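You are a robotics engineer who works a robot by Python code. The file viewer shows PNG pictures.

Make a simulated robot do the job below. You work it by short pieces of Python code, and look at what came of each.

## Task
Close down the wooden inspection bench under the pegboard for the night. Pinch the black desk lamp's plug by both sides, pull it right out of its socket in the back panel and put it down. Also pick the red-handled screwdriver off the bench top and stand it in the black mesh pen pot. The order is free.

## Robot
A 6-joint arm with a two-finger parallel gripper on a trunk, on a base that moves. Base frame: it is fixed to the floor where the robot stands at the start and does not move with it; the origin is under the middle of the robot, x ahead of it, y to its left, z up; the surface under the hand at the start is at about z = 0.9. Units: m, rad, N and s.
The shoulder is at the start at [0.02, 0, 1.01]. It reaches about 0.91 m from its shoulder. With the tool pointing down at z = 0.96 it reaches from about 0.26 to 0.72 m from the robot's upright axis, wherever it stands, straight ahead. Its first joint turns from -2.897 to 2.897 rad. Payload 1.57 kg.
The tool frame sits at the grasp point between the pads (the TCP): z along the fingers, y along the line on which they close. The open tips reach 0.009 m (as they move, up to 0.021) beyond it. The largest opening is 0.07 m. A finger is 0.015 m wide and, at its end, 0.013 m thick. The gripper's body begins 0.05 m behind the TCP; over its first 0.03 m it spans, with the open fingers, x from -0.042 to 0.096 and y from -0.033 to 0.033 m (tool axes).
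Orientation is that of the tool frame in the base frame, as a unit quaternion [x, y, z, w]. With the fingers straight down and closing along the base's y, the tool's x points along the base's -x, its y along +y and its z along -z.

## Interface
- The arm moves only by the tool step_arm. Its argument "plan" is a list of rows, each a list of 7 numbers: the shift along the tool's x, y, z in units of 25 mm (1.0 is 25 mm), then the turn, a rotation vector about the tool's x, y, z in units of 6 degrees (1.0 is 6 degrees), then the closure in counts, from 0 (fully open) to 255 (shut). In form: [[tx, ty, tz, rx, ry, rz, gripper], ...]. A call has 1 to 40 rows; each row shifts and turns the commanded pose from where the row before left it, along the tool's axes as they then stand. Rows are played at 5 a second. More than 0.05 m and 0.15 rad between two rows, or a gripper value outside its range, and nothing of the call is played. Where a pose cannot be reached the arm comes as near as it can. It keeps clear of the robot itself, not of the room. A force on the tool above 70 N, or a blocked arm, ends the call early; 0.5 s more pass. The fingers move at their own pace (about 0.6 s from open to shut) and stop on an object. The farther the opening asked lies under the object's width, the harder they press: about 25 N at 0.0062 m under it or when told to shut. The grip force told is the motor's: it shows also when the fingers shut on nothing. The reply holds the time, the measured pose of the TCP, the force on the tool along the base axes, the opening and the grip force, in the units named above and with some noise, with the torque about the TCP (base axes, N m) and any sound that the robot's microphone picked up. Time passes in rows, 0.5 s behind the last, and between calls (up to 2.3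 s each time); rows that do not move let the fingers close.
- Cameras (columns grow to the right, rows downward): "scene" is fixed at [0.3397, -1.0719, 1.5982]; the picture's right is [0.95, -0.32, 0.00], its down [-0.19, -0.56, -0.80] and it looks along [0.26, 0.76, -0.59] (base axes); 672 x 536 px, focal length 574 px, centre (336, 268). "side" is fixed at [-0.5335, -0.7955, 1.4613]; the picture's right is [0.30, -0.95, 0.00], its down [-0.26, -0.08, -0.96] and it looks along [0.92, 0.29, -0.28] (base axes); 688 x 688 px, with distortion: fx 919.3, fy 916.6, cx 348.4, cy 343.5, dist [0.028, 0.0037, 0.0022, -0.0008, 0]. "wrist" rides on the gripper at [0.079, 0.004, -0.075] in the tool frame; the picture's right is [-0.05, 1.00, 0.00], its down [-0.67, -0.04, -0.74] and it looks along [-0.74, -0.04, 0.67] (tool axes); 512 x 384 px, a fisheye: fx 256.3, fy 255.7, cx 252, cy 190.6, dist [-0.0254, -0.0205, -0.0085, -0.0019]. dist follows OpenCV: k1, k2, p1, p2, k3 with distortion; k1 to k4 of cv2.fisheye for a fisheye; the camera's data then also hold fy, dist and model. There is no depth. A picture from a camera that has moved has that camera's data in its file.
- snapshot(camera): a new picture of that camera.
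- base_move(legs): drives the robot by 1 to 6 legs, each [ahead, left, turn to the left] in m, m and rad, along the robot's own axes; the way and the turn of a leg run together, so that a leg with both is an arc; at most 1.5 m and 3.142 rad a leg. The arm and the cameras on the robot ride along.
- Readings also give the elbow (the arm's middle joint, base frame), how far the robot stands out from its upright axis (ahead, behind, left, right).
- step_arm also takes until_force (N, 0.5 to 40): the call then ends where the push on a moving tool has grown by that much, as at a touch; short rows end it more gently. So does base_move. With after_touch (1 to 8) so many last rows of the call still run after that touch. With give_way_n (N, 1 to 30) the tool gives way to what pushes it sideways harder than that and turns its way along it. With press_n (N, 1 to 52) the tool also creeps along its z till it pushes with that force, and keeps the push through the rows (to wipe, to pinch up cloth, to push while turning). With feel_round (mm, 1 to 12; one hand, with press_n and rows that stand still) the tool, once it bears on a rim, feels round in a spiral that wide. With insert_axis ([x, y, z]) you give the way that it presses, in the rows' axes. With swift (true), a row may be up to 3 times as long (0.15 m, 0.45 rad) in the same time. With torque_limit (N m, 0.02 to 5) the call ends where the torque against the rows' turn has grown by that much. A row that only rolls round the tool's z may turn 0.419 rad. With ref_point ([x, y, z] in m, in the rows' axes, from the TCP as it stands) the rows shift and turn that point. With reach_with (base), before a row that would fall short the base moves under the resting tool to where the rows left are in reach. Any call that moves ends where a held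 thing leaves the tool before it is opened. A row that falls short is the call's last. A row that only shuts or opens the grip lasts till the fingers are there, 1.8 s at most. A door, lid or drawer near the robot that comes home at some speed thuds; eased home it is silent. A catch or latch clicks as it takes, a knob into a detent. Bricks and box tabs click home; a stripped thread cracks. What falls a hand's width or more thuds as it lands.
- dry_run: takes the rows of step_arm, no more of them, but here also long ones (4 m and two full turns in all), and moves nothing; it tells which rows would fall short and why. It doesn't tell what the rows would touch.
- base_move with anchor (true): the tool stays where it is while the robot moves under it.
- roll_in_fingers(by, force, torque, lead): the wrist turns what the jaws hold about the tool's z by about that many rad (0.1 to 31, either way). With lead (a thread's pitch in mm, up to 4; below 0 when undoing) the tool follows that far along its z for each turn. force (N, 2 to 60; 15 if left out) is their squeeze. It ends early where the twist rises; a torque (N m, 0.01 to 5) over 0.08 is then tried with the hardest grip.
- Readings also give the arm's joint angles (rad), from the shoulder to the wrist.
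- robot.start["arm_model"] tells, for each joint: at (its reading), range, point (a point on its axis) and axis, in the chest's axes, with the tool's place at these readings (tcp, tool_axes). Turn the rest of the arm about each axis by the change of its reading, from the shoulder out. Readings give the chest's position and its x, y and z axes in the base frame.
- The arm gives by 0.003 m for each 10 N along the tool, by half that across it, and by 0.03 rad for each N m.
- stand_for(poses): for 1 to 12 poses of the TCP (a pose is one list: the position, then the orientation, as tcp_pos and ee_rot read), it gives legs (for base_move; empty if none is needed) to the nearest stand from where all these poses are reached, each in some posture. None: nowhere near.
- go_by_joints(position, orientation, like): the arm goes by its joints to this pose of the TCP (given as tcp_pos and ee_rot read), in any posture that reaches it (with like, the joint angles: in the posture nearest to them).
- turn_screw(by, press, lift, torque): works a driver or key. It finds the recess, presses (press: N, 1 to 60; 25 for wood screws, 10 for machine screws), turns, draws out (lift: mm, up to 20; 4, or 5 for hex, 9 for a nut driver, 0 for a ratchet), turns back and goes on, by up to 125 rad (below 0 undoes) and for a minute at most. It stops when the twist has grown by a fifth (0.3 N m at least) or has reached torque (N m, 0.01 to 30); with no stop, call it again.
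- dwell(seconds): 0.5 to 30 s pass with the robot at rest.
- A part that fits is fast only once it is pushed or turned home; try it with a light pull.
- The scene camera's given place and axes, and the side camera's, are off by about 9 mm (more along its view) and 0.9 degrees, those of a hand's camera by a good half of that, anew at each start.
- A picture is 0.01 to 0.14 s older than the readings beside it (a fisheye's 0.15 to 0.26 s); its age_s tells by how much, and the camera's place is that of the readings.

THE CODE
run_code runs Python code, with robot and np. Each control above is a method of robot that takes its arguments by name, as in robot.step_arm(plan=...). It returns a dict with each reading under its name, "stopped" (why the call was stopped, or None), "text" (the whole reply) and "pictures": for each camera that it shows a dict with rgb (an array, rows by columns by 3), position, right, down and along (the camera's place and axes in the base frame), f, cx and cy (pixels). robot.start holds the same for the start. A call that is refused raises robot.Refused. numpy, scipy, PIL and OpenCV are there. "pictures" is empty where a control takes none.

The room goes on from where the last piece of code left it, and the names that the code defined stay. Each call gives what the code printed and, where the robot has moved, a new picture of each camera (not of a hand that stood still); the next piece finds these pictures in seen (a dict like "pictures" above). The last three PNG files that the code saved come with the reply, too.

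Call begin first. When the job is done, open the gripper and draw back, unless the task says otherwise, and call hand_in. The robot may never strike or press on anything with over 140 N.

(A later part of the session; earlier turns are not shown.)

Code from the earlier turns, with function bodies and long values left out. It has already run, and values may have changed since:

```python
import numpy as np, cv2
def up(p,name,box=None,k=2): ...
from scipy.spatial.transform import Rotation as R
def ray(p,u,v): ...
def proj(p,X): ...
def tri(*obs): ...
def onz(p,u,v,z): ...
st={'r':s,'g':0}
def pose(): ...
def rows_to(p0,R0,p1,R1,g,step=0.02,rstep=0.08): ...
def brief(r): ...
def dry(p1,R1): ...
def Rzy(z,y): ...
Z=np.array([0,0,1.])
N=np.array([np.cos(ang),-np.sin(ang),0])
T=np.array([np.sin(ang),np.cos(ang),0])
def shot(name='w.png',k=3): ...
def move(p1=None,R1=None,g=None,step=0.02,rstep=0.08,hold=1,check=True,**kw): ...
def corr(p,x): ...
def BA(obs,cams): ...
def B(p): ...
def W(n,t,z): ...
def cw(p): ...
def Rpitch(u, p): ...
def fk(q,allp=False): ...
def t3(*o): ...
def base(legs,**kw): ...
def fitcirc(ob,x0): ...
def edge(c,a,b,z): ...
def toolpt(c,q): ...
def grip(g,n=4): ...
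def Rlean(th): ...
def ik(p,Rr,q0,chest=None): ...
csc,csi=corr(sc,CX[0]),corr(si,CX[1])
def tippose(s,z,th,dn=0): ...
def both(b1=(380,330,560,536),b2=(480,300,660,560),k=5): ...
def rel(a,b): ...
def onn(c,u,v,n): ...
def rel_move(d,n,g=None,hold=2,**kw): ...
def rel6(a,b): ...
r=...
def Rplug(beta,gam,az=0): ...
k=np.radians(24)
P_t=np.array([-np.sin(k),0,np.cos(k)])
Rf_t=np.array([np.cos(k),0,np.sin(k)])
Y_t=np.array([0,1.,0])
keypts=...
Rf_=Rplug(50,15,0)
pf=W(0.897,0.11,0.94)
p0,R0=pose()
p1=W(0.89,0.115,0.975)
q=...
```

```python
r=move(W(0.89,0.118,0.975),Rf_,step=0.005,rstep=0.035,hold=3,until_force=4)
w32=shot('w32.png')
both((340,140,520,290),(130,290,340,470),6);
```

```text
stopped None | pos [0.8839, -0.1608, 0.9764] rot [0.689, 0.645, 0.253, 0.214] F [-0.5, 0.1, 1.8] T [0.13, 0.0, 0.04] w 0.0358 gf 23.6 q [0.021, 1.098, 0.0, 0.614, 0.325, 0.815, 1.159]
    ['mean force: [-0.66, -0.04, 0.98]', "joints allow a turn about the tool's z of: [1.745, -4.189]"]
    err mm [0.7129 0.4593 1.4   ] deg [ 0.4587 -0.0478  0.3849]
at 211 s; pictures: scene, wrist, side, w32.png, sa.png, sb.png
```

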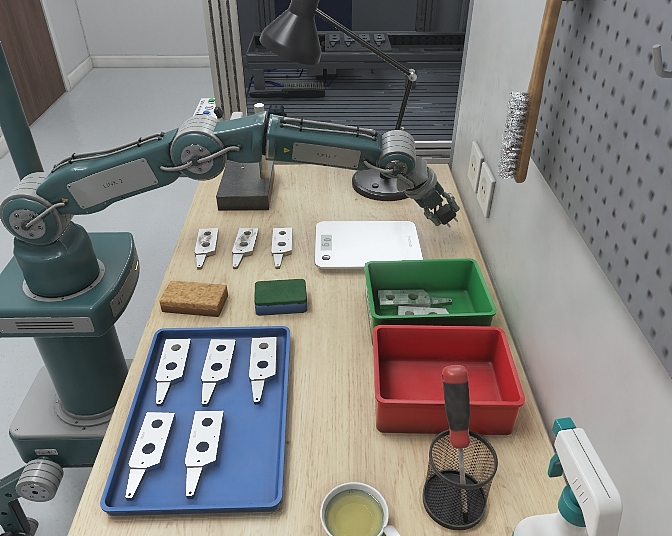

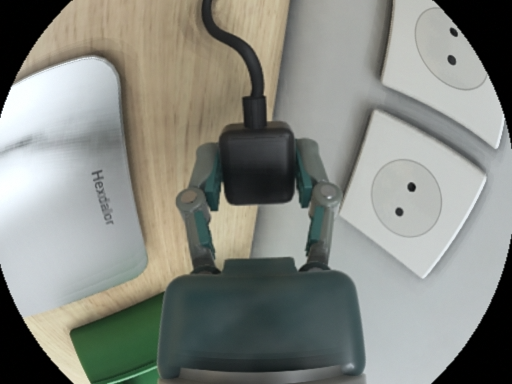

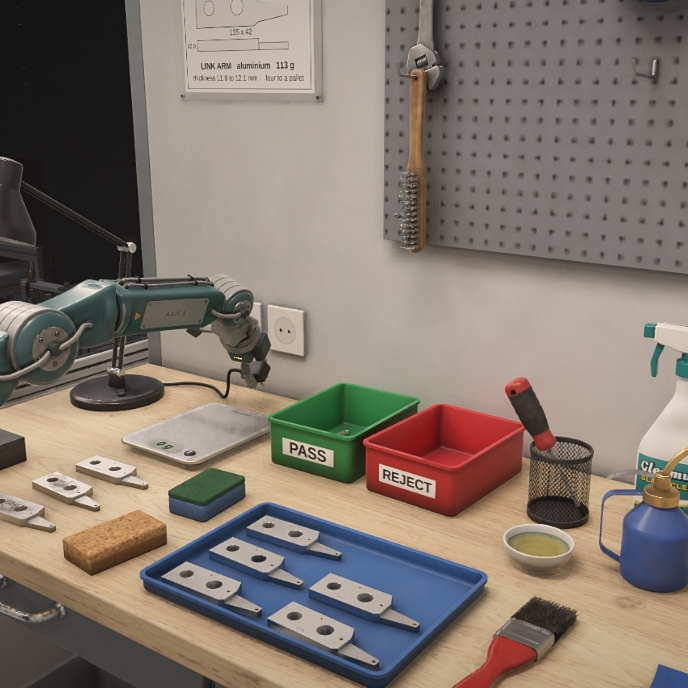

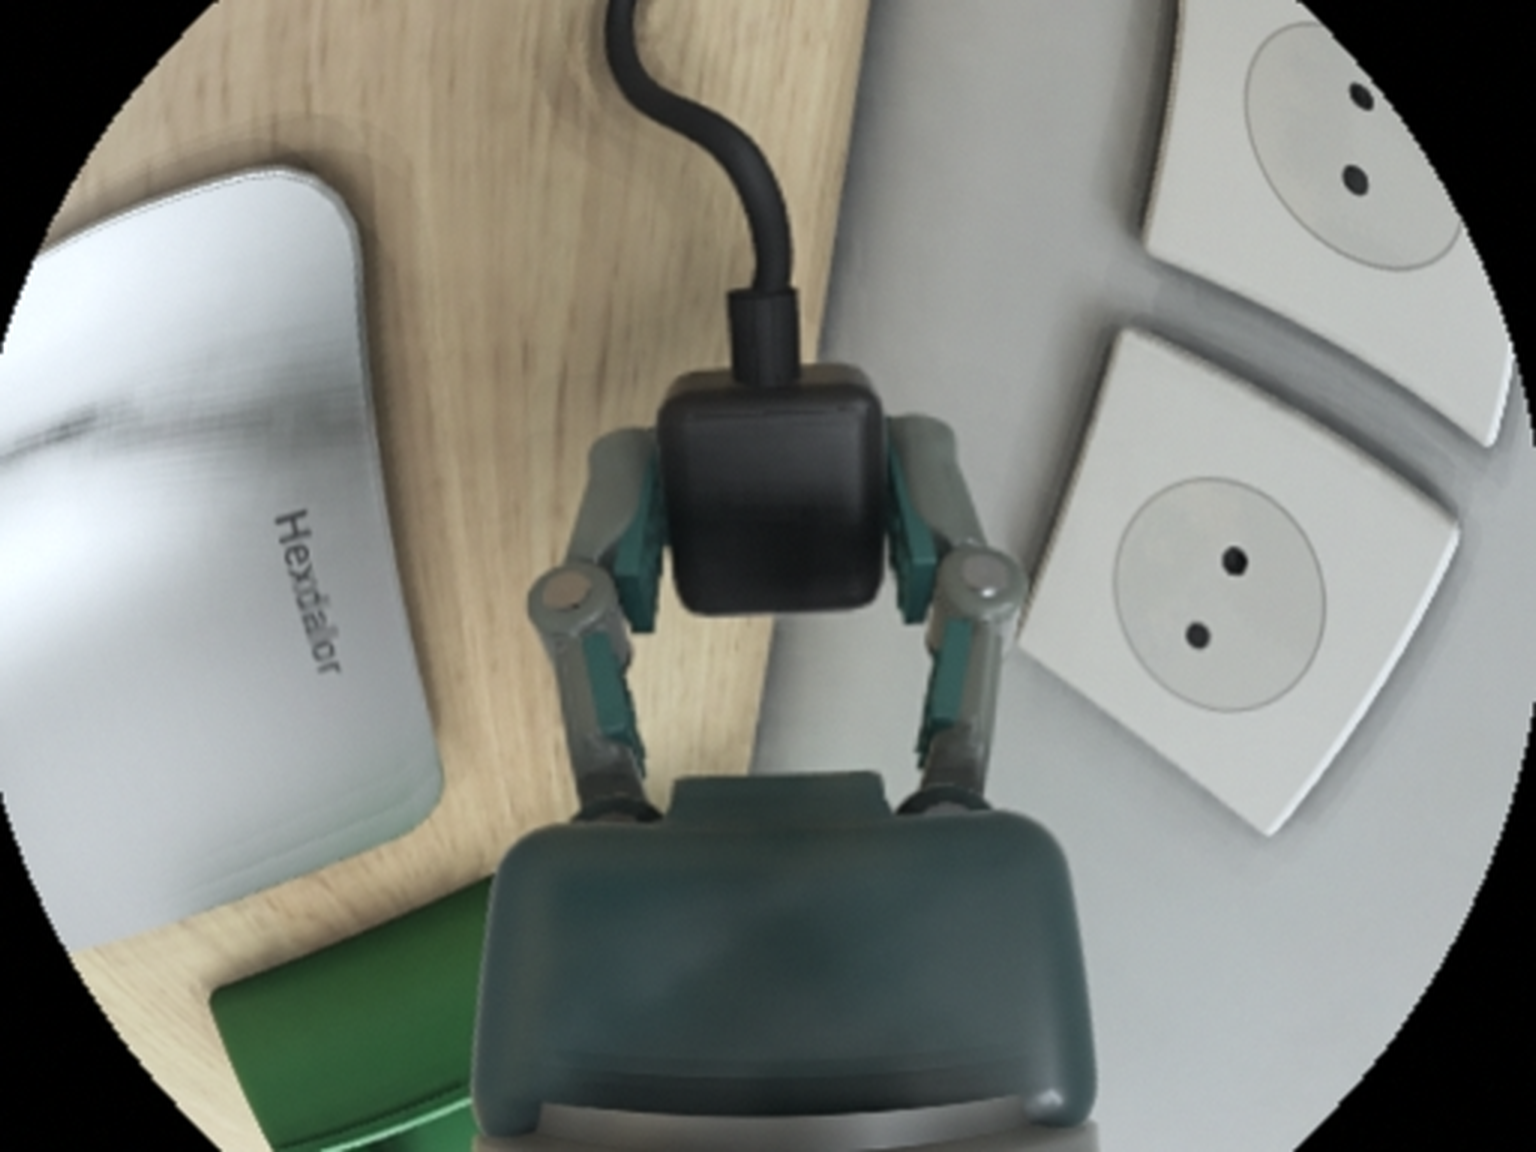

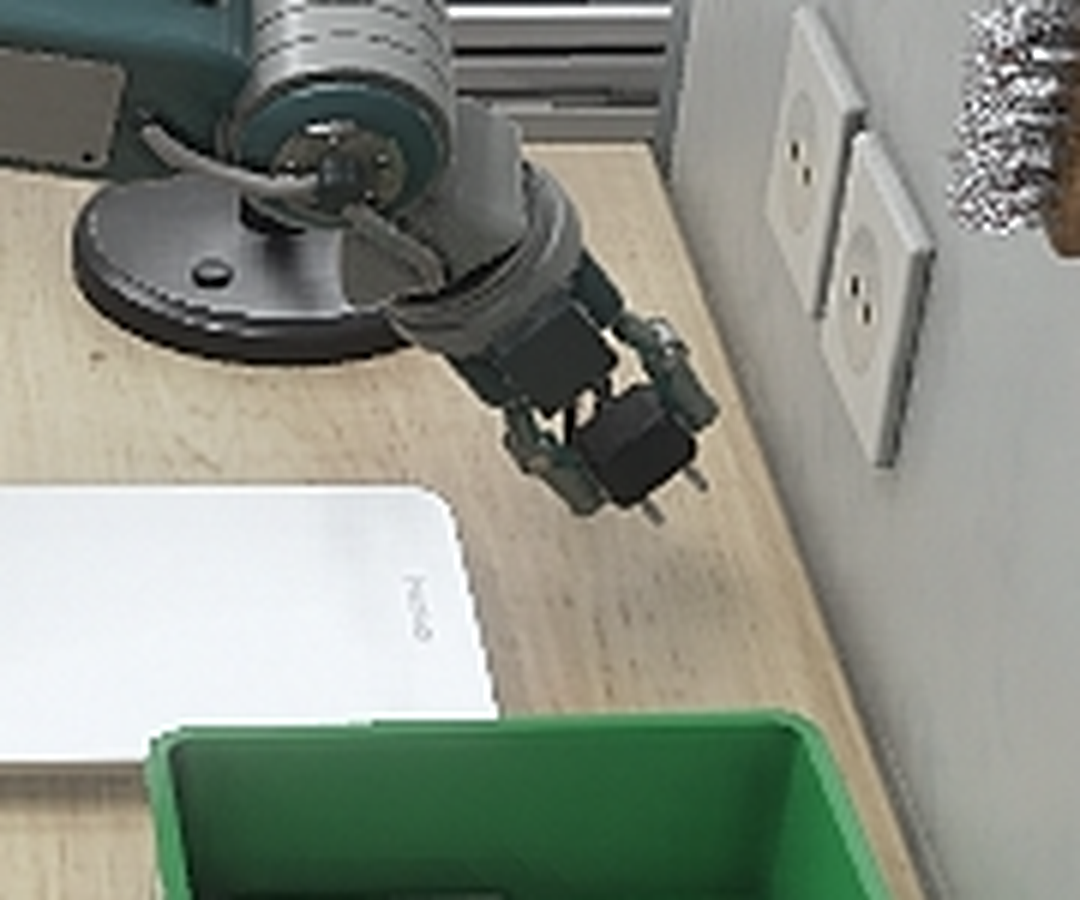

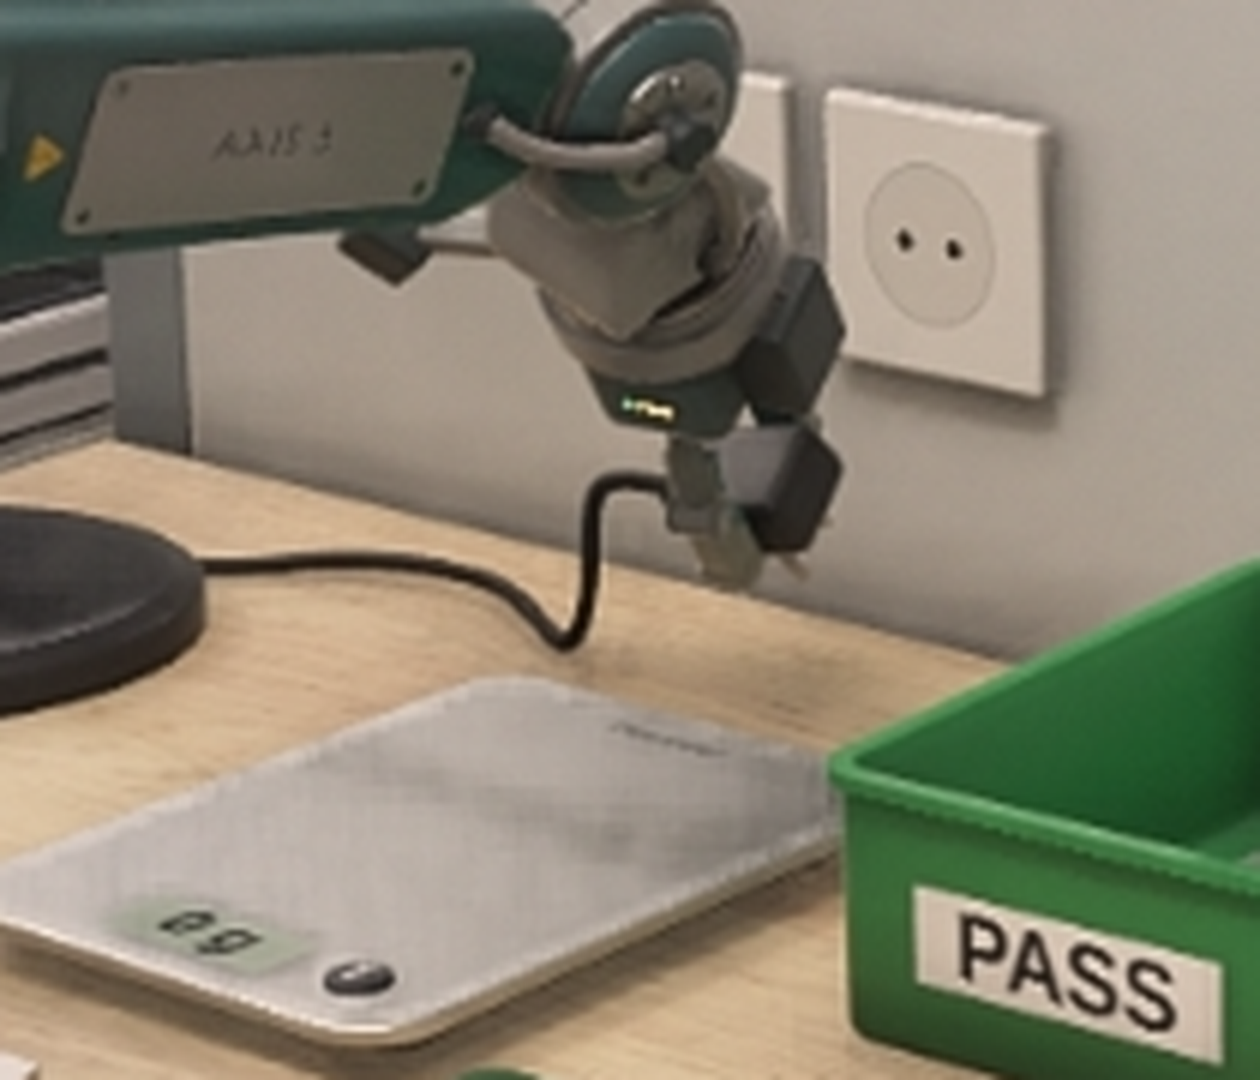

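```python
for d in [-T*0.018-Z*0.006+N*0.002,-T*0.012-Z*0.011+N*0.002,-T*0.006-Z*0.012+N*0.001]:
    r=rel_move(d,5,hold=4,until_force=4)
    if r['stopped']: break
w33=shot('w33.png')
both((340,140,520,290),(130,290,340,470),6);
```

```text
stopped None | pos [0.8801, -0.1791, 0.97] rot [0.69, 0.644, 0.252, 0.215] F [0.2, 1.3, -0.1] T [0.04, -0.01, 0.0] w 0.0358 gf 23.4 q [0.045, 1.112, 0.0, 0.607, 0.344, 0.817, 1.124]
    ['mean force: [0.48, 1.15, 0.07]', "joints allow a turn about the tool's z of: [1.745, -4.014]"]
   B [0.8925 0.1001 0.97  ] F bench [-0.2092  1.2985 -0.1   ]
stopped None | pos [0.8784, -0.1934, 0.9603] rot [0.69, 0.644, 0.252, 0.215] F [-0.3, 0.9, 0.3] T [0.06, -0.04, 0.07] w 0.0358 gf 23.2 q [0.065, 1.133, 0.0, 0.595, 0.36, 0.813, 1.098]
    ['mean force: [0.41, 1.21, 0.11]', "joints allow a turn about the tool's z of: [1.92, -4.014]"]
   B [0.8953 0.0859 0.9603] F bench [-0.5621  0.7642  0.3   ]
stopped None | pos [0.8774, -0.1975, 0.9469] rot [0.69, 0.644, 0.252, 0.215] F [0.1, 0.2, -0.5] T [0.07, -0.05, -0.01] w 0.0358 gf 23.6 q [0.073, 1.154, 0.0, 0.586, 0.37, 0.806, 1.08]
    ['mean force: [0.33, 0.91, 0.34]', "joints allow a turn about the tool's z of: [1.92, -4.014]"]
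   B [0.8956 0.0817 0.9469] F bench [ 0.0337  0.2211 -0.5   ]
at 218 s; pictures: scene, wrist, side, w33.png, sa.png, sb.png
```

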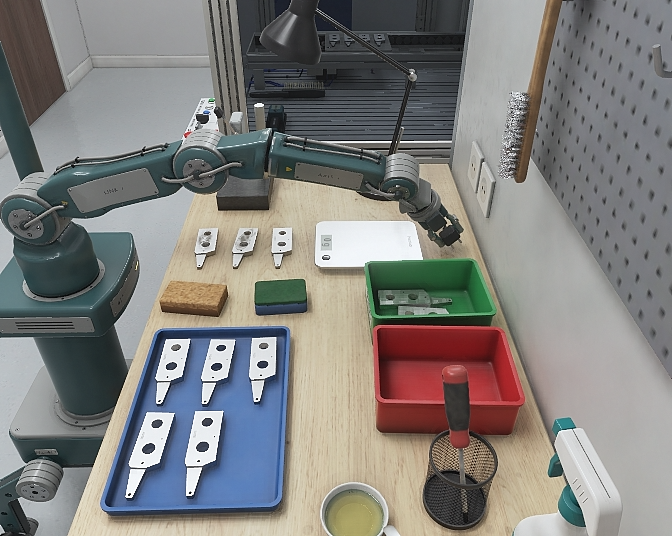

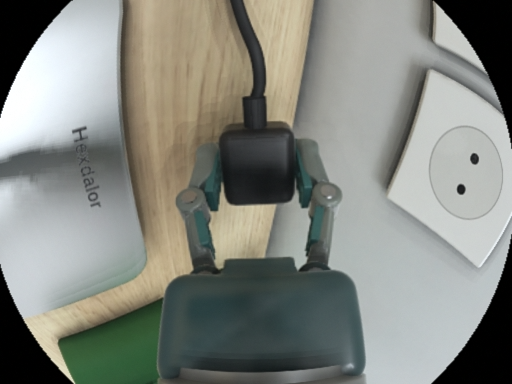

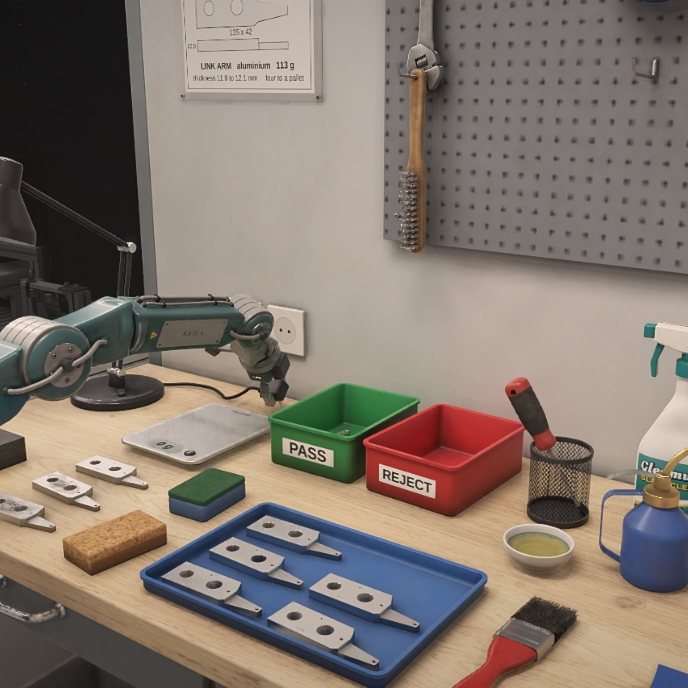

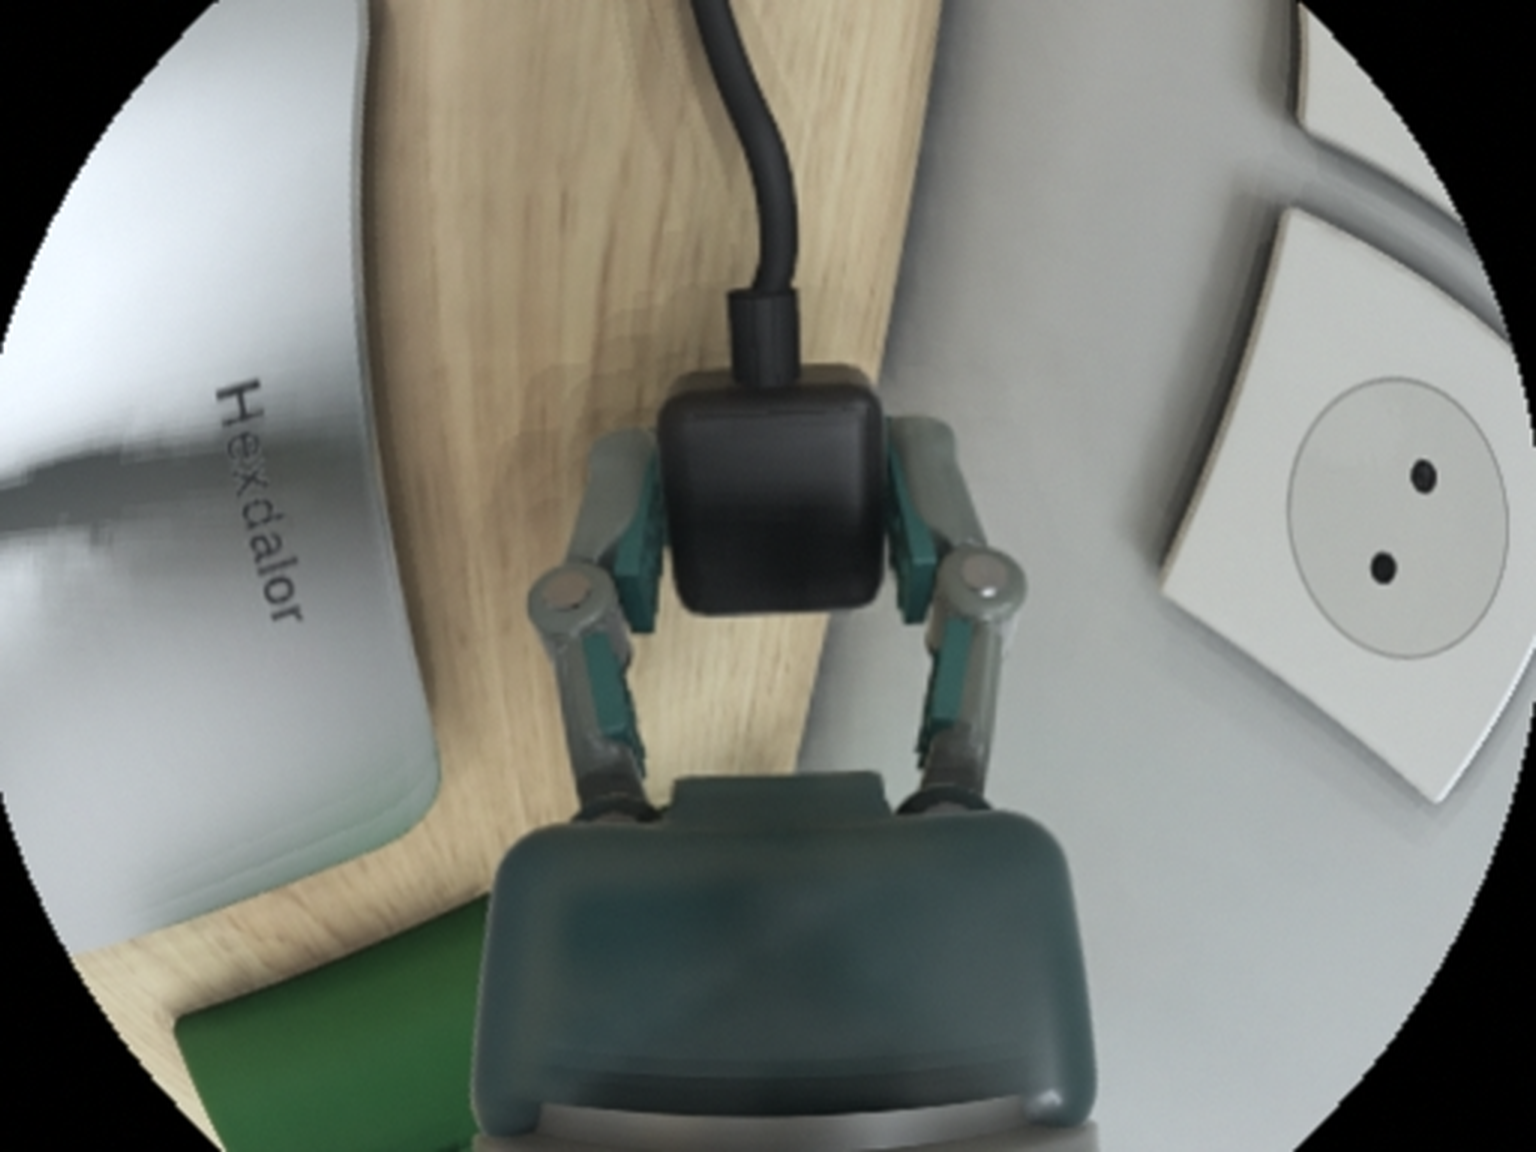

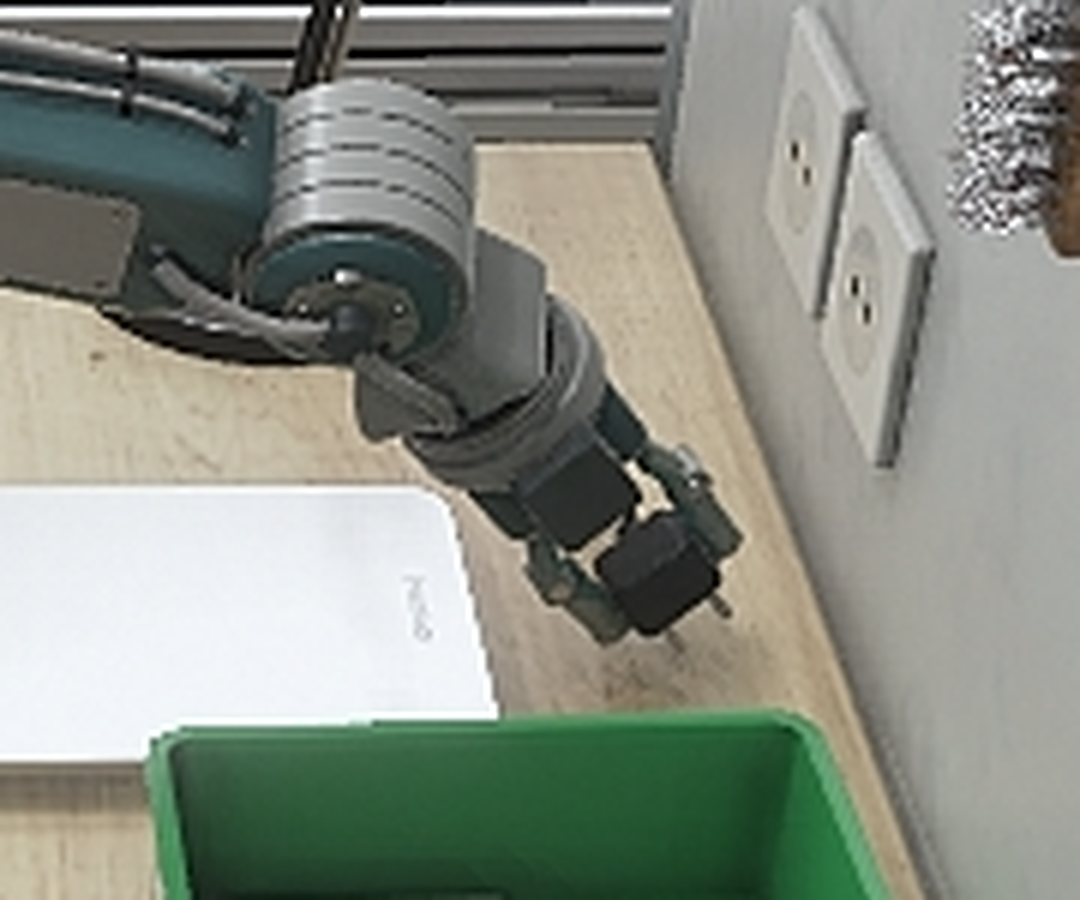

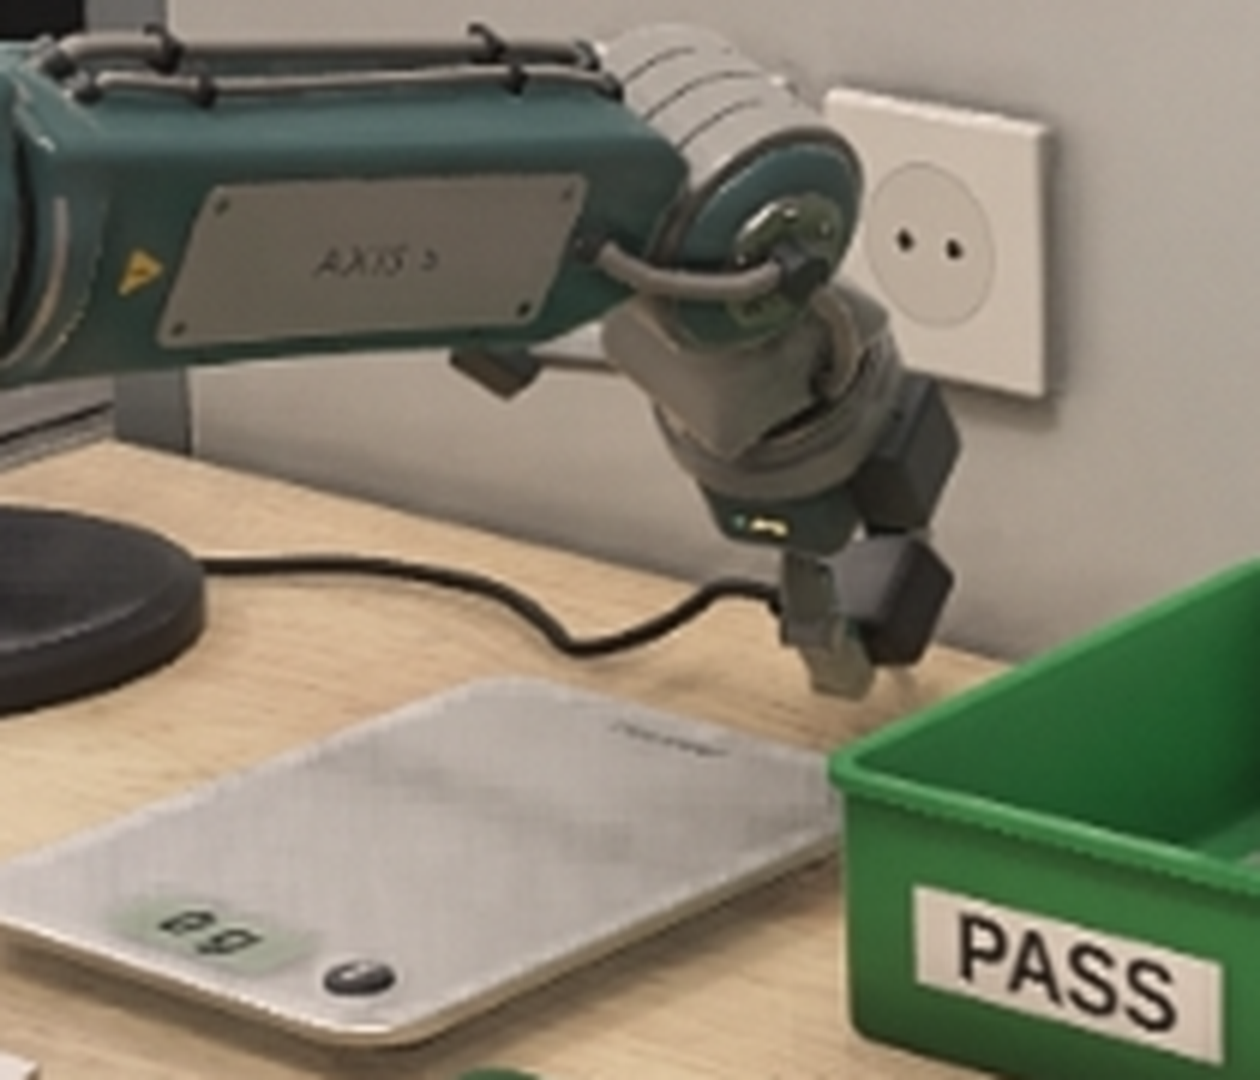

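```python
r=rel_move(-Z*0.018+T*0.002,18,hold=0,until_force=2.5)
r=robot.dwell(seconds=1);st['r']=r;brief(r)
w34=shot('w34.png')
both((390,190,490,280),(200,340,320,440),10);
```

```text
stopped stopped in row 12: the force on the tool changed by as much as was asked; the commanded pose now lies on the row's line, as far along as the tool got | pos [0.878, -0.196, 0.9389] rot [0.69, 0.644, 0.252, 0.215] F [-0.9, -0.7, 1.1] T [0.1, -0.02, 0.04] w 0.0358 gf 23.2 q [0.07, 1.155, 0.0, 0.609, 0.377, 0.782, 1.07]
    ["joints allow a turn about the tool's z of: [1.92, -4.014]", "stopped in row 12: the force on the tool changed by as much as was asked; the commanded pose now lies on the row's line, as far along as the tool got"]
   B [0.8957 0.0833 0.9389] F bench [-0.6413 -0.9427  1.1   ]
stopped None | pos [0.878, -0.1961, 0.9391] rot [0.69, 0.644, 0.252, 0.215] F [0.0, -0.1, 0.6] T [0.14, -0.03, 0.02] w 0.0358 gf 23.4 q [0.07, 1.154, 0.0, 0.611, 0.377, 0.782, 1.07]
    ['mean force: [-0.34, -0.65, 0.31]']
at 222 s; pictures: scene, wrist, side, w34.png, sa.png, sb.png
```

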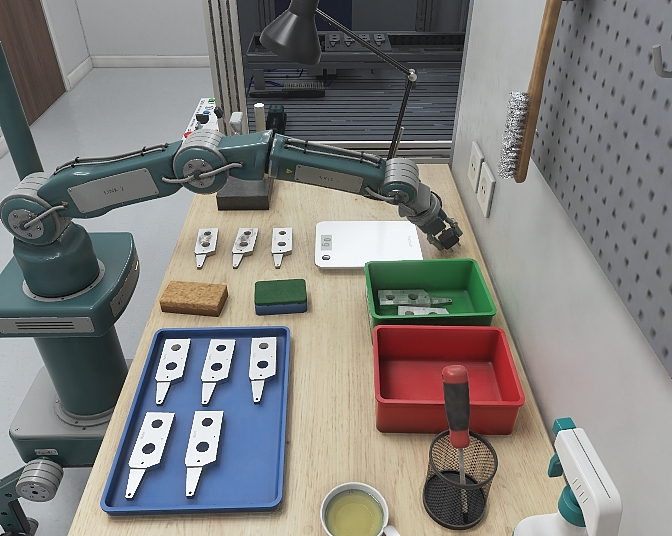

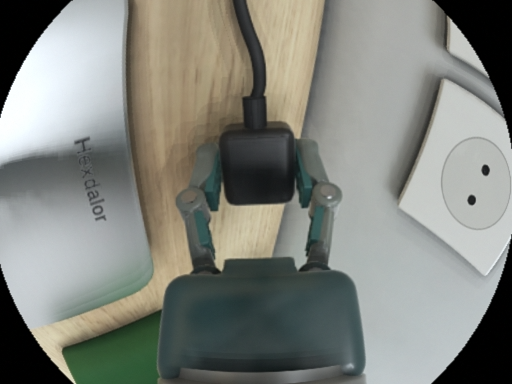

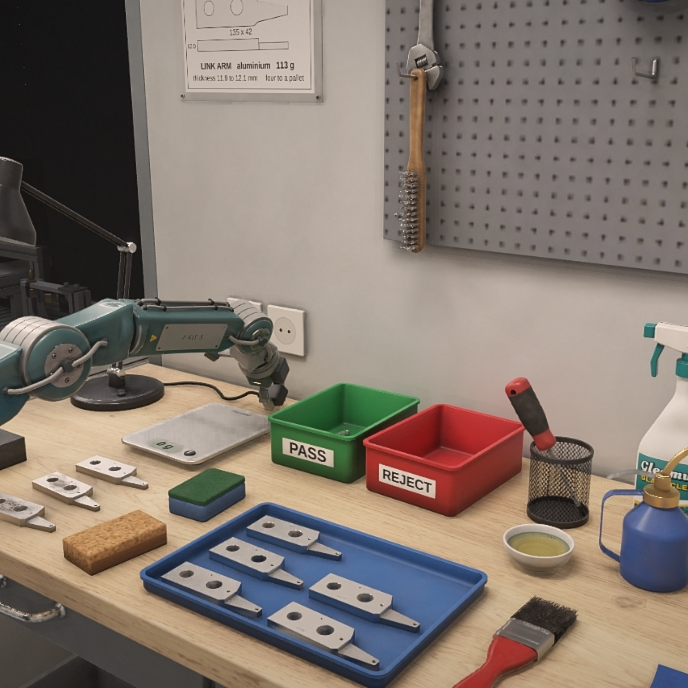

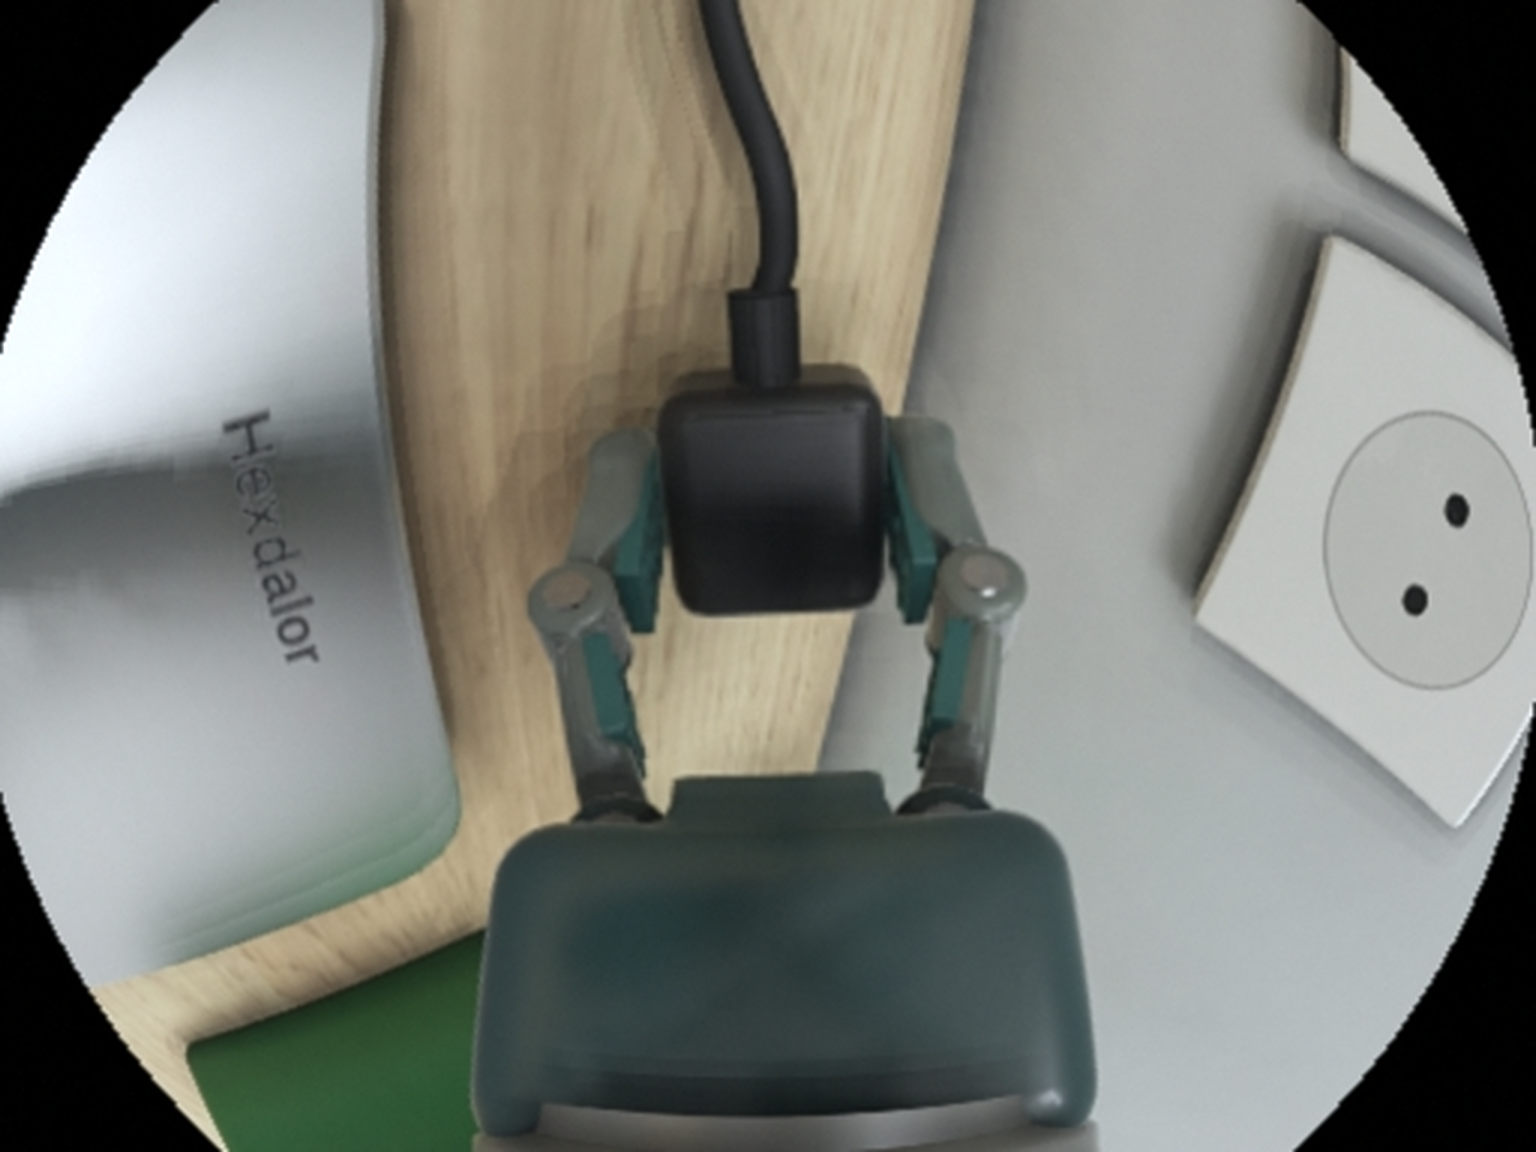

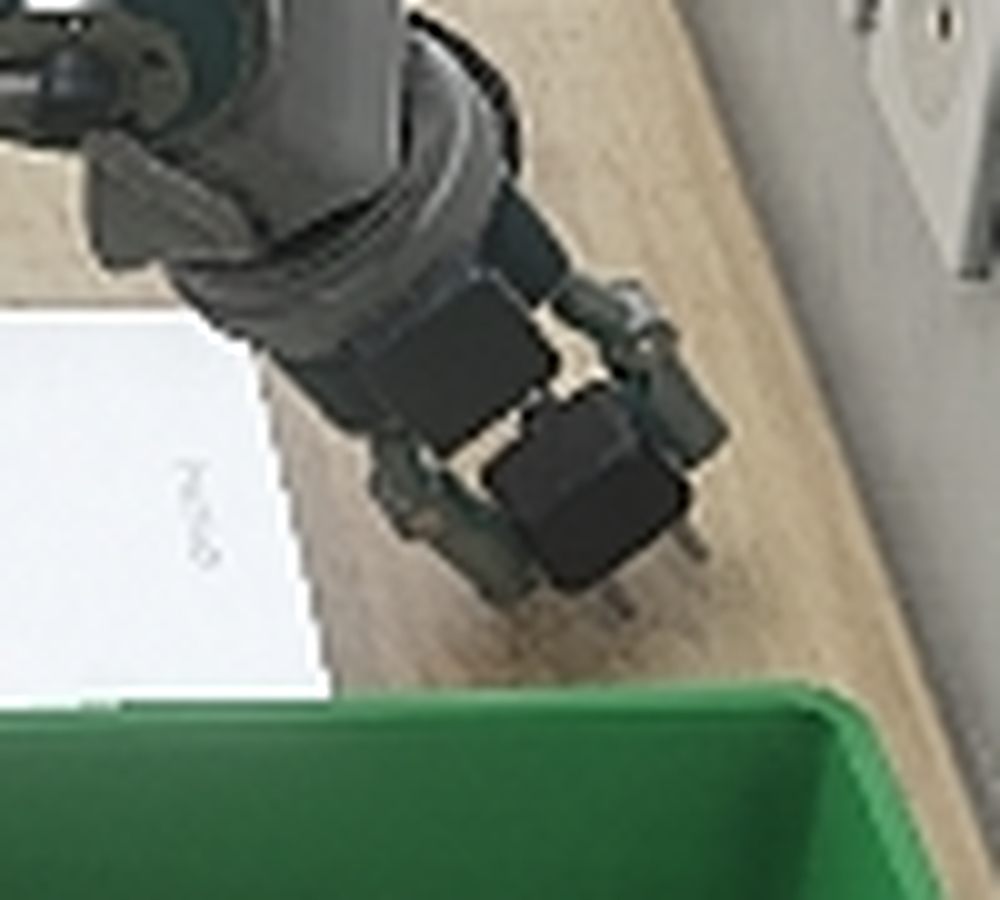

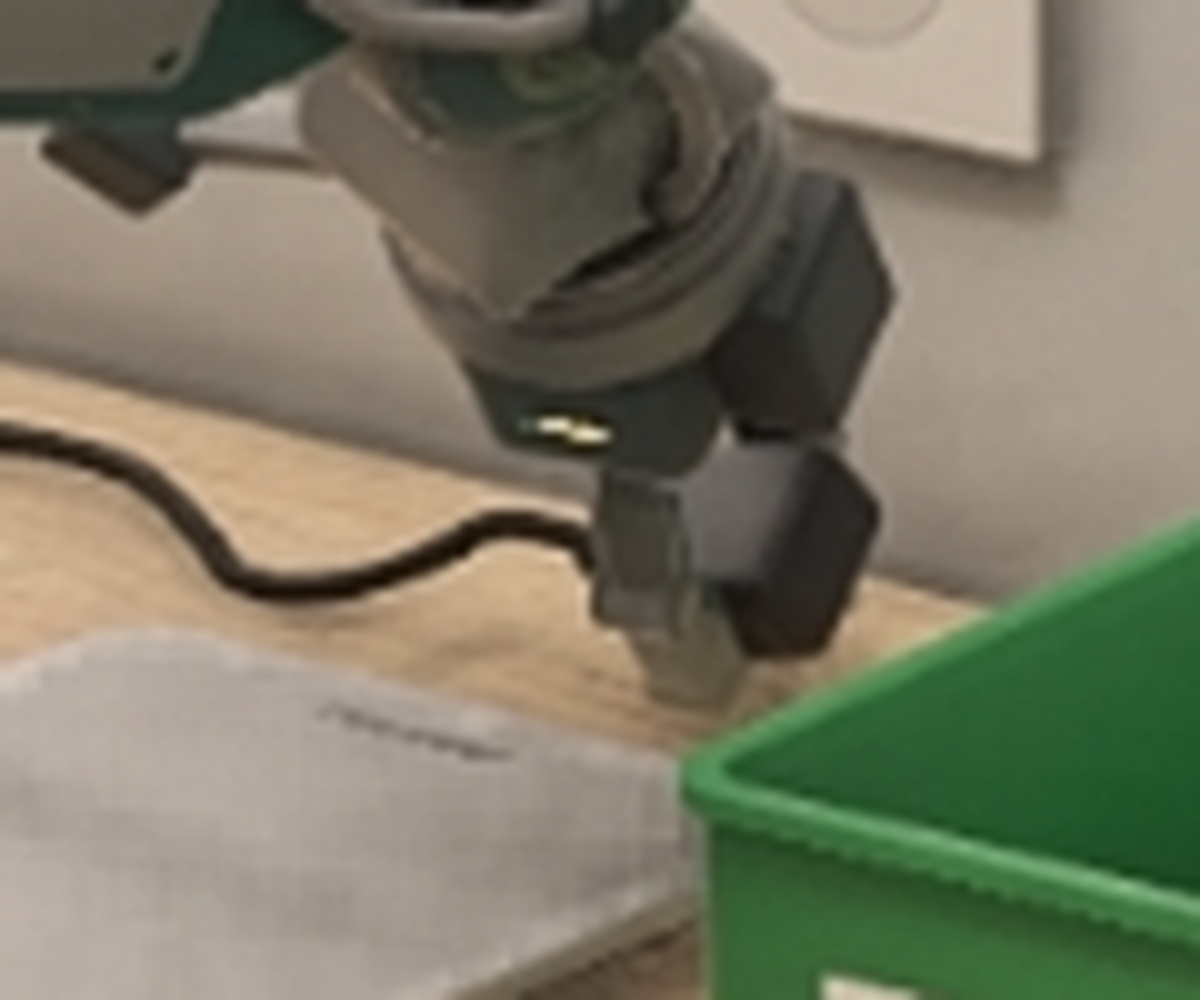

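```python
rows=[[0,0,0,0,0,0,135],[0,0.02,0,0,0,0,122],[0,0.02,0,0,0,0,110],[0,0.03,0,0,0,0,98],[0,0.03,0,0,0,0,90]]+[[0,0,0,0,0,0,90]]*4
r=robot.step_arm(plan=rows);st['r']=r;st['g']=90;brief(r)
w35=shot('w35.png')
both((390,190,490,280),(200,340,320,440),10);
```

```text
stopped None | pos [0.8786, -0.1972, 0.9396] rot [0.689, 0.644, 0.251, 0.215] F [-0.2, 0.2, -0.1] T [0.03, -0.05, 0.0] w 0.0453 gf 0.1 q [0.07, 1.168, 0.0, 0.583, 0.37, 0.796, 1.077]
    ['mean force: [0.23, 0.08, 0.15]', "joints allow a turn about the tool's z of: [1.92, -4.014]"]
at 225 s; pictures: scene, wrist, side, w35.png, sa.png, sb.png
```

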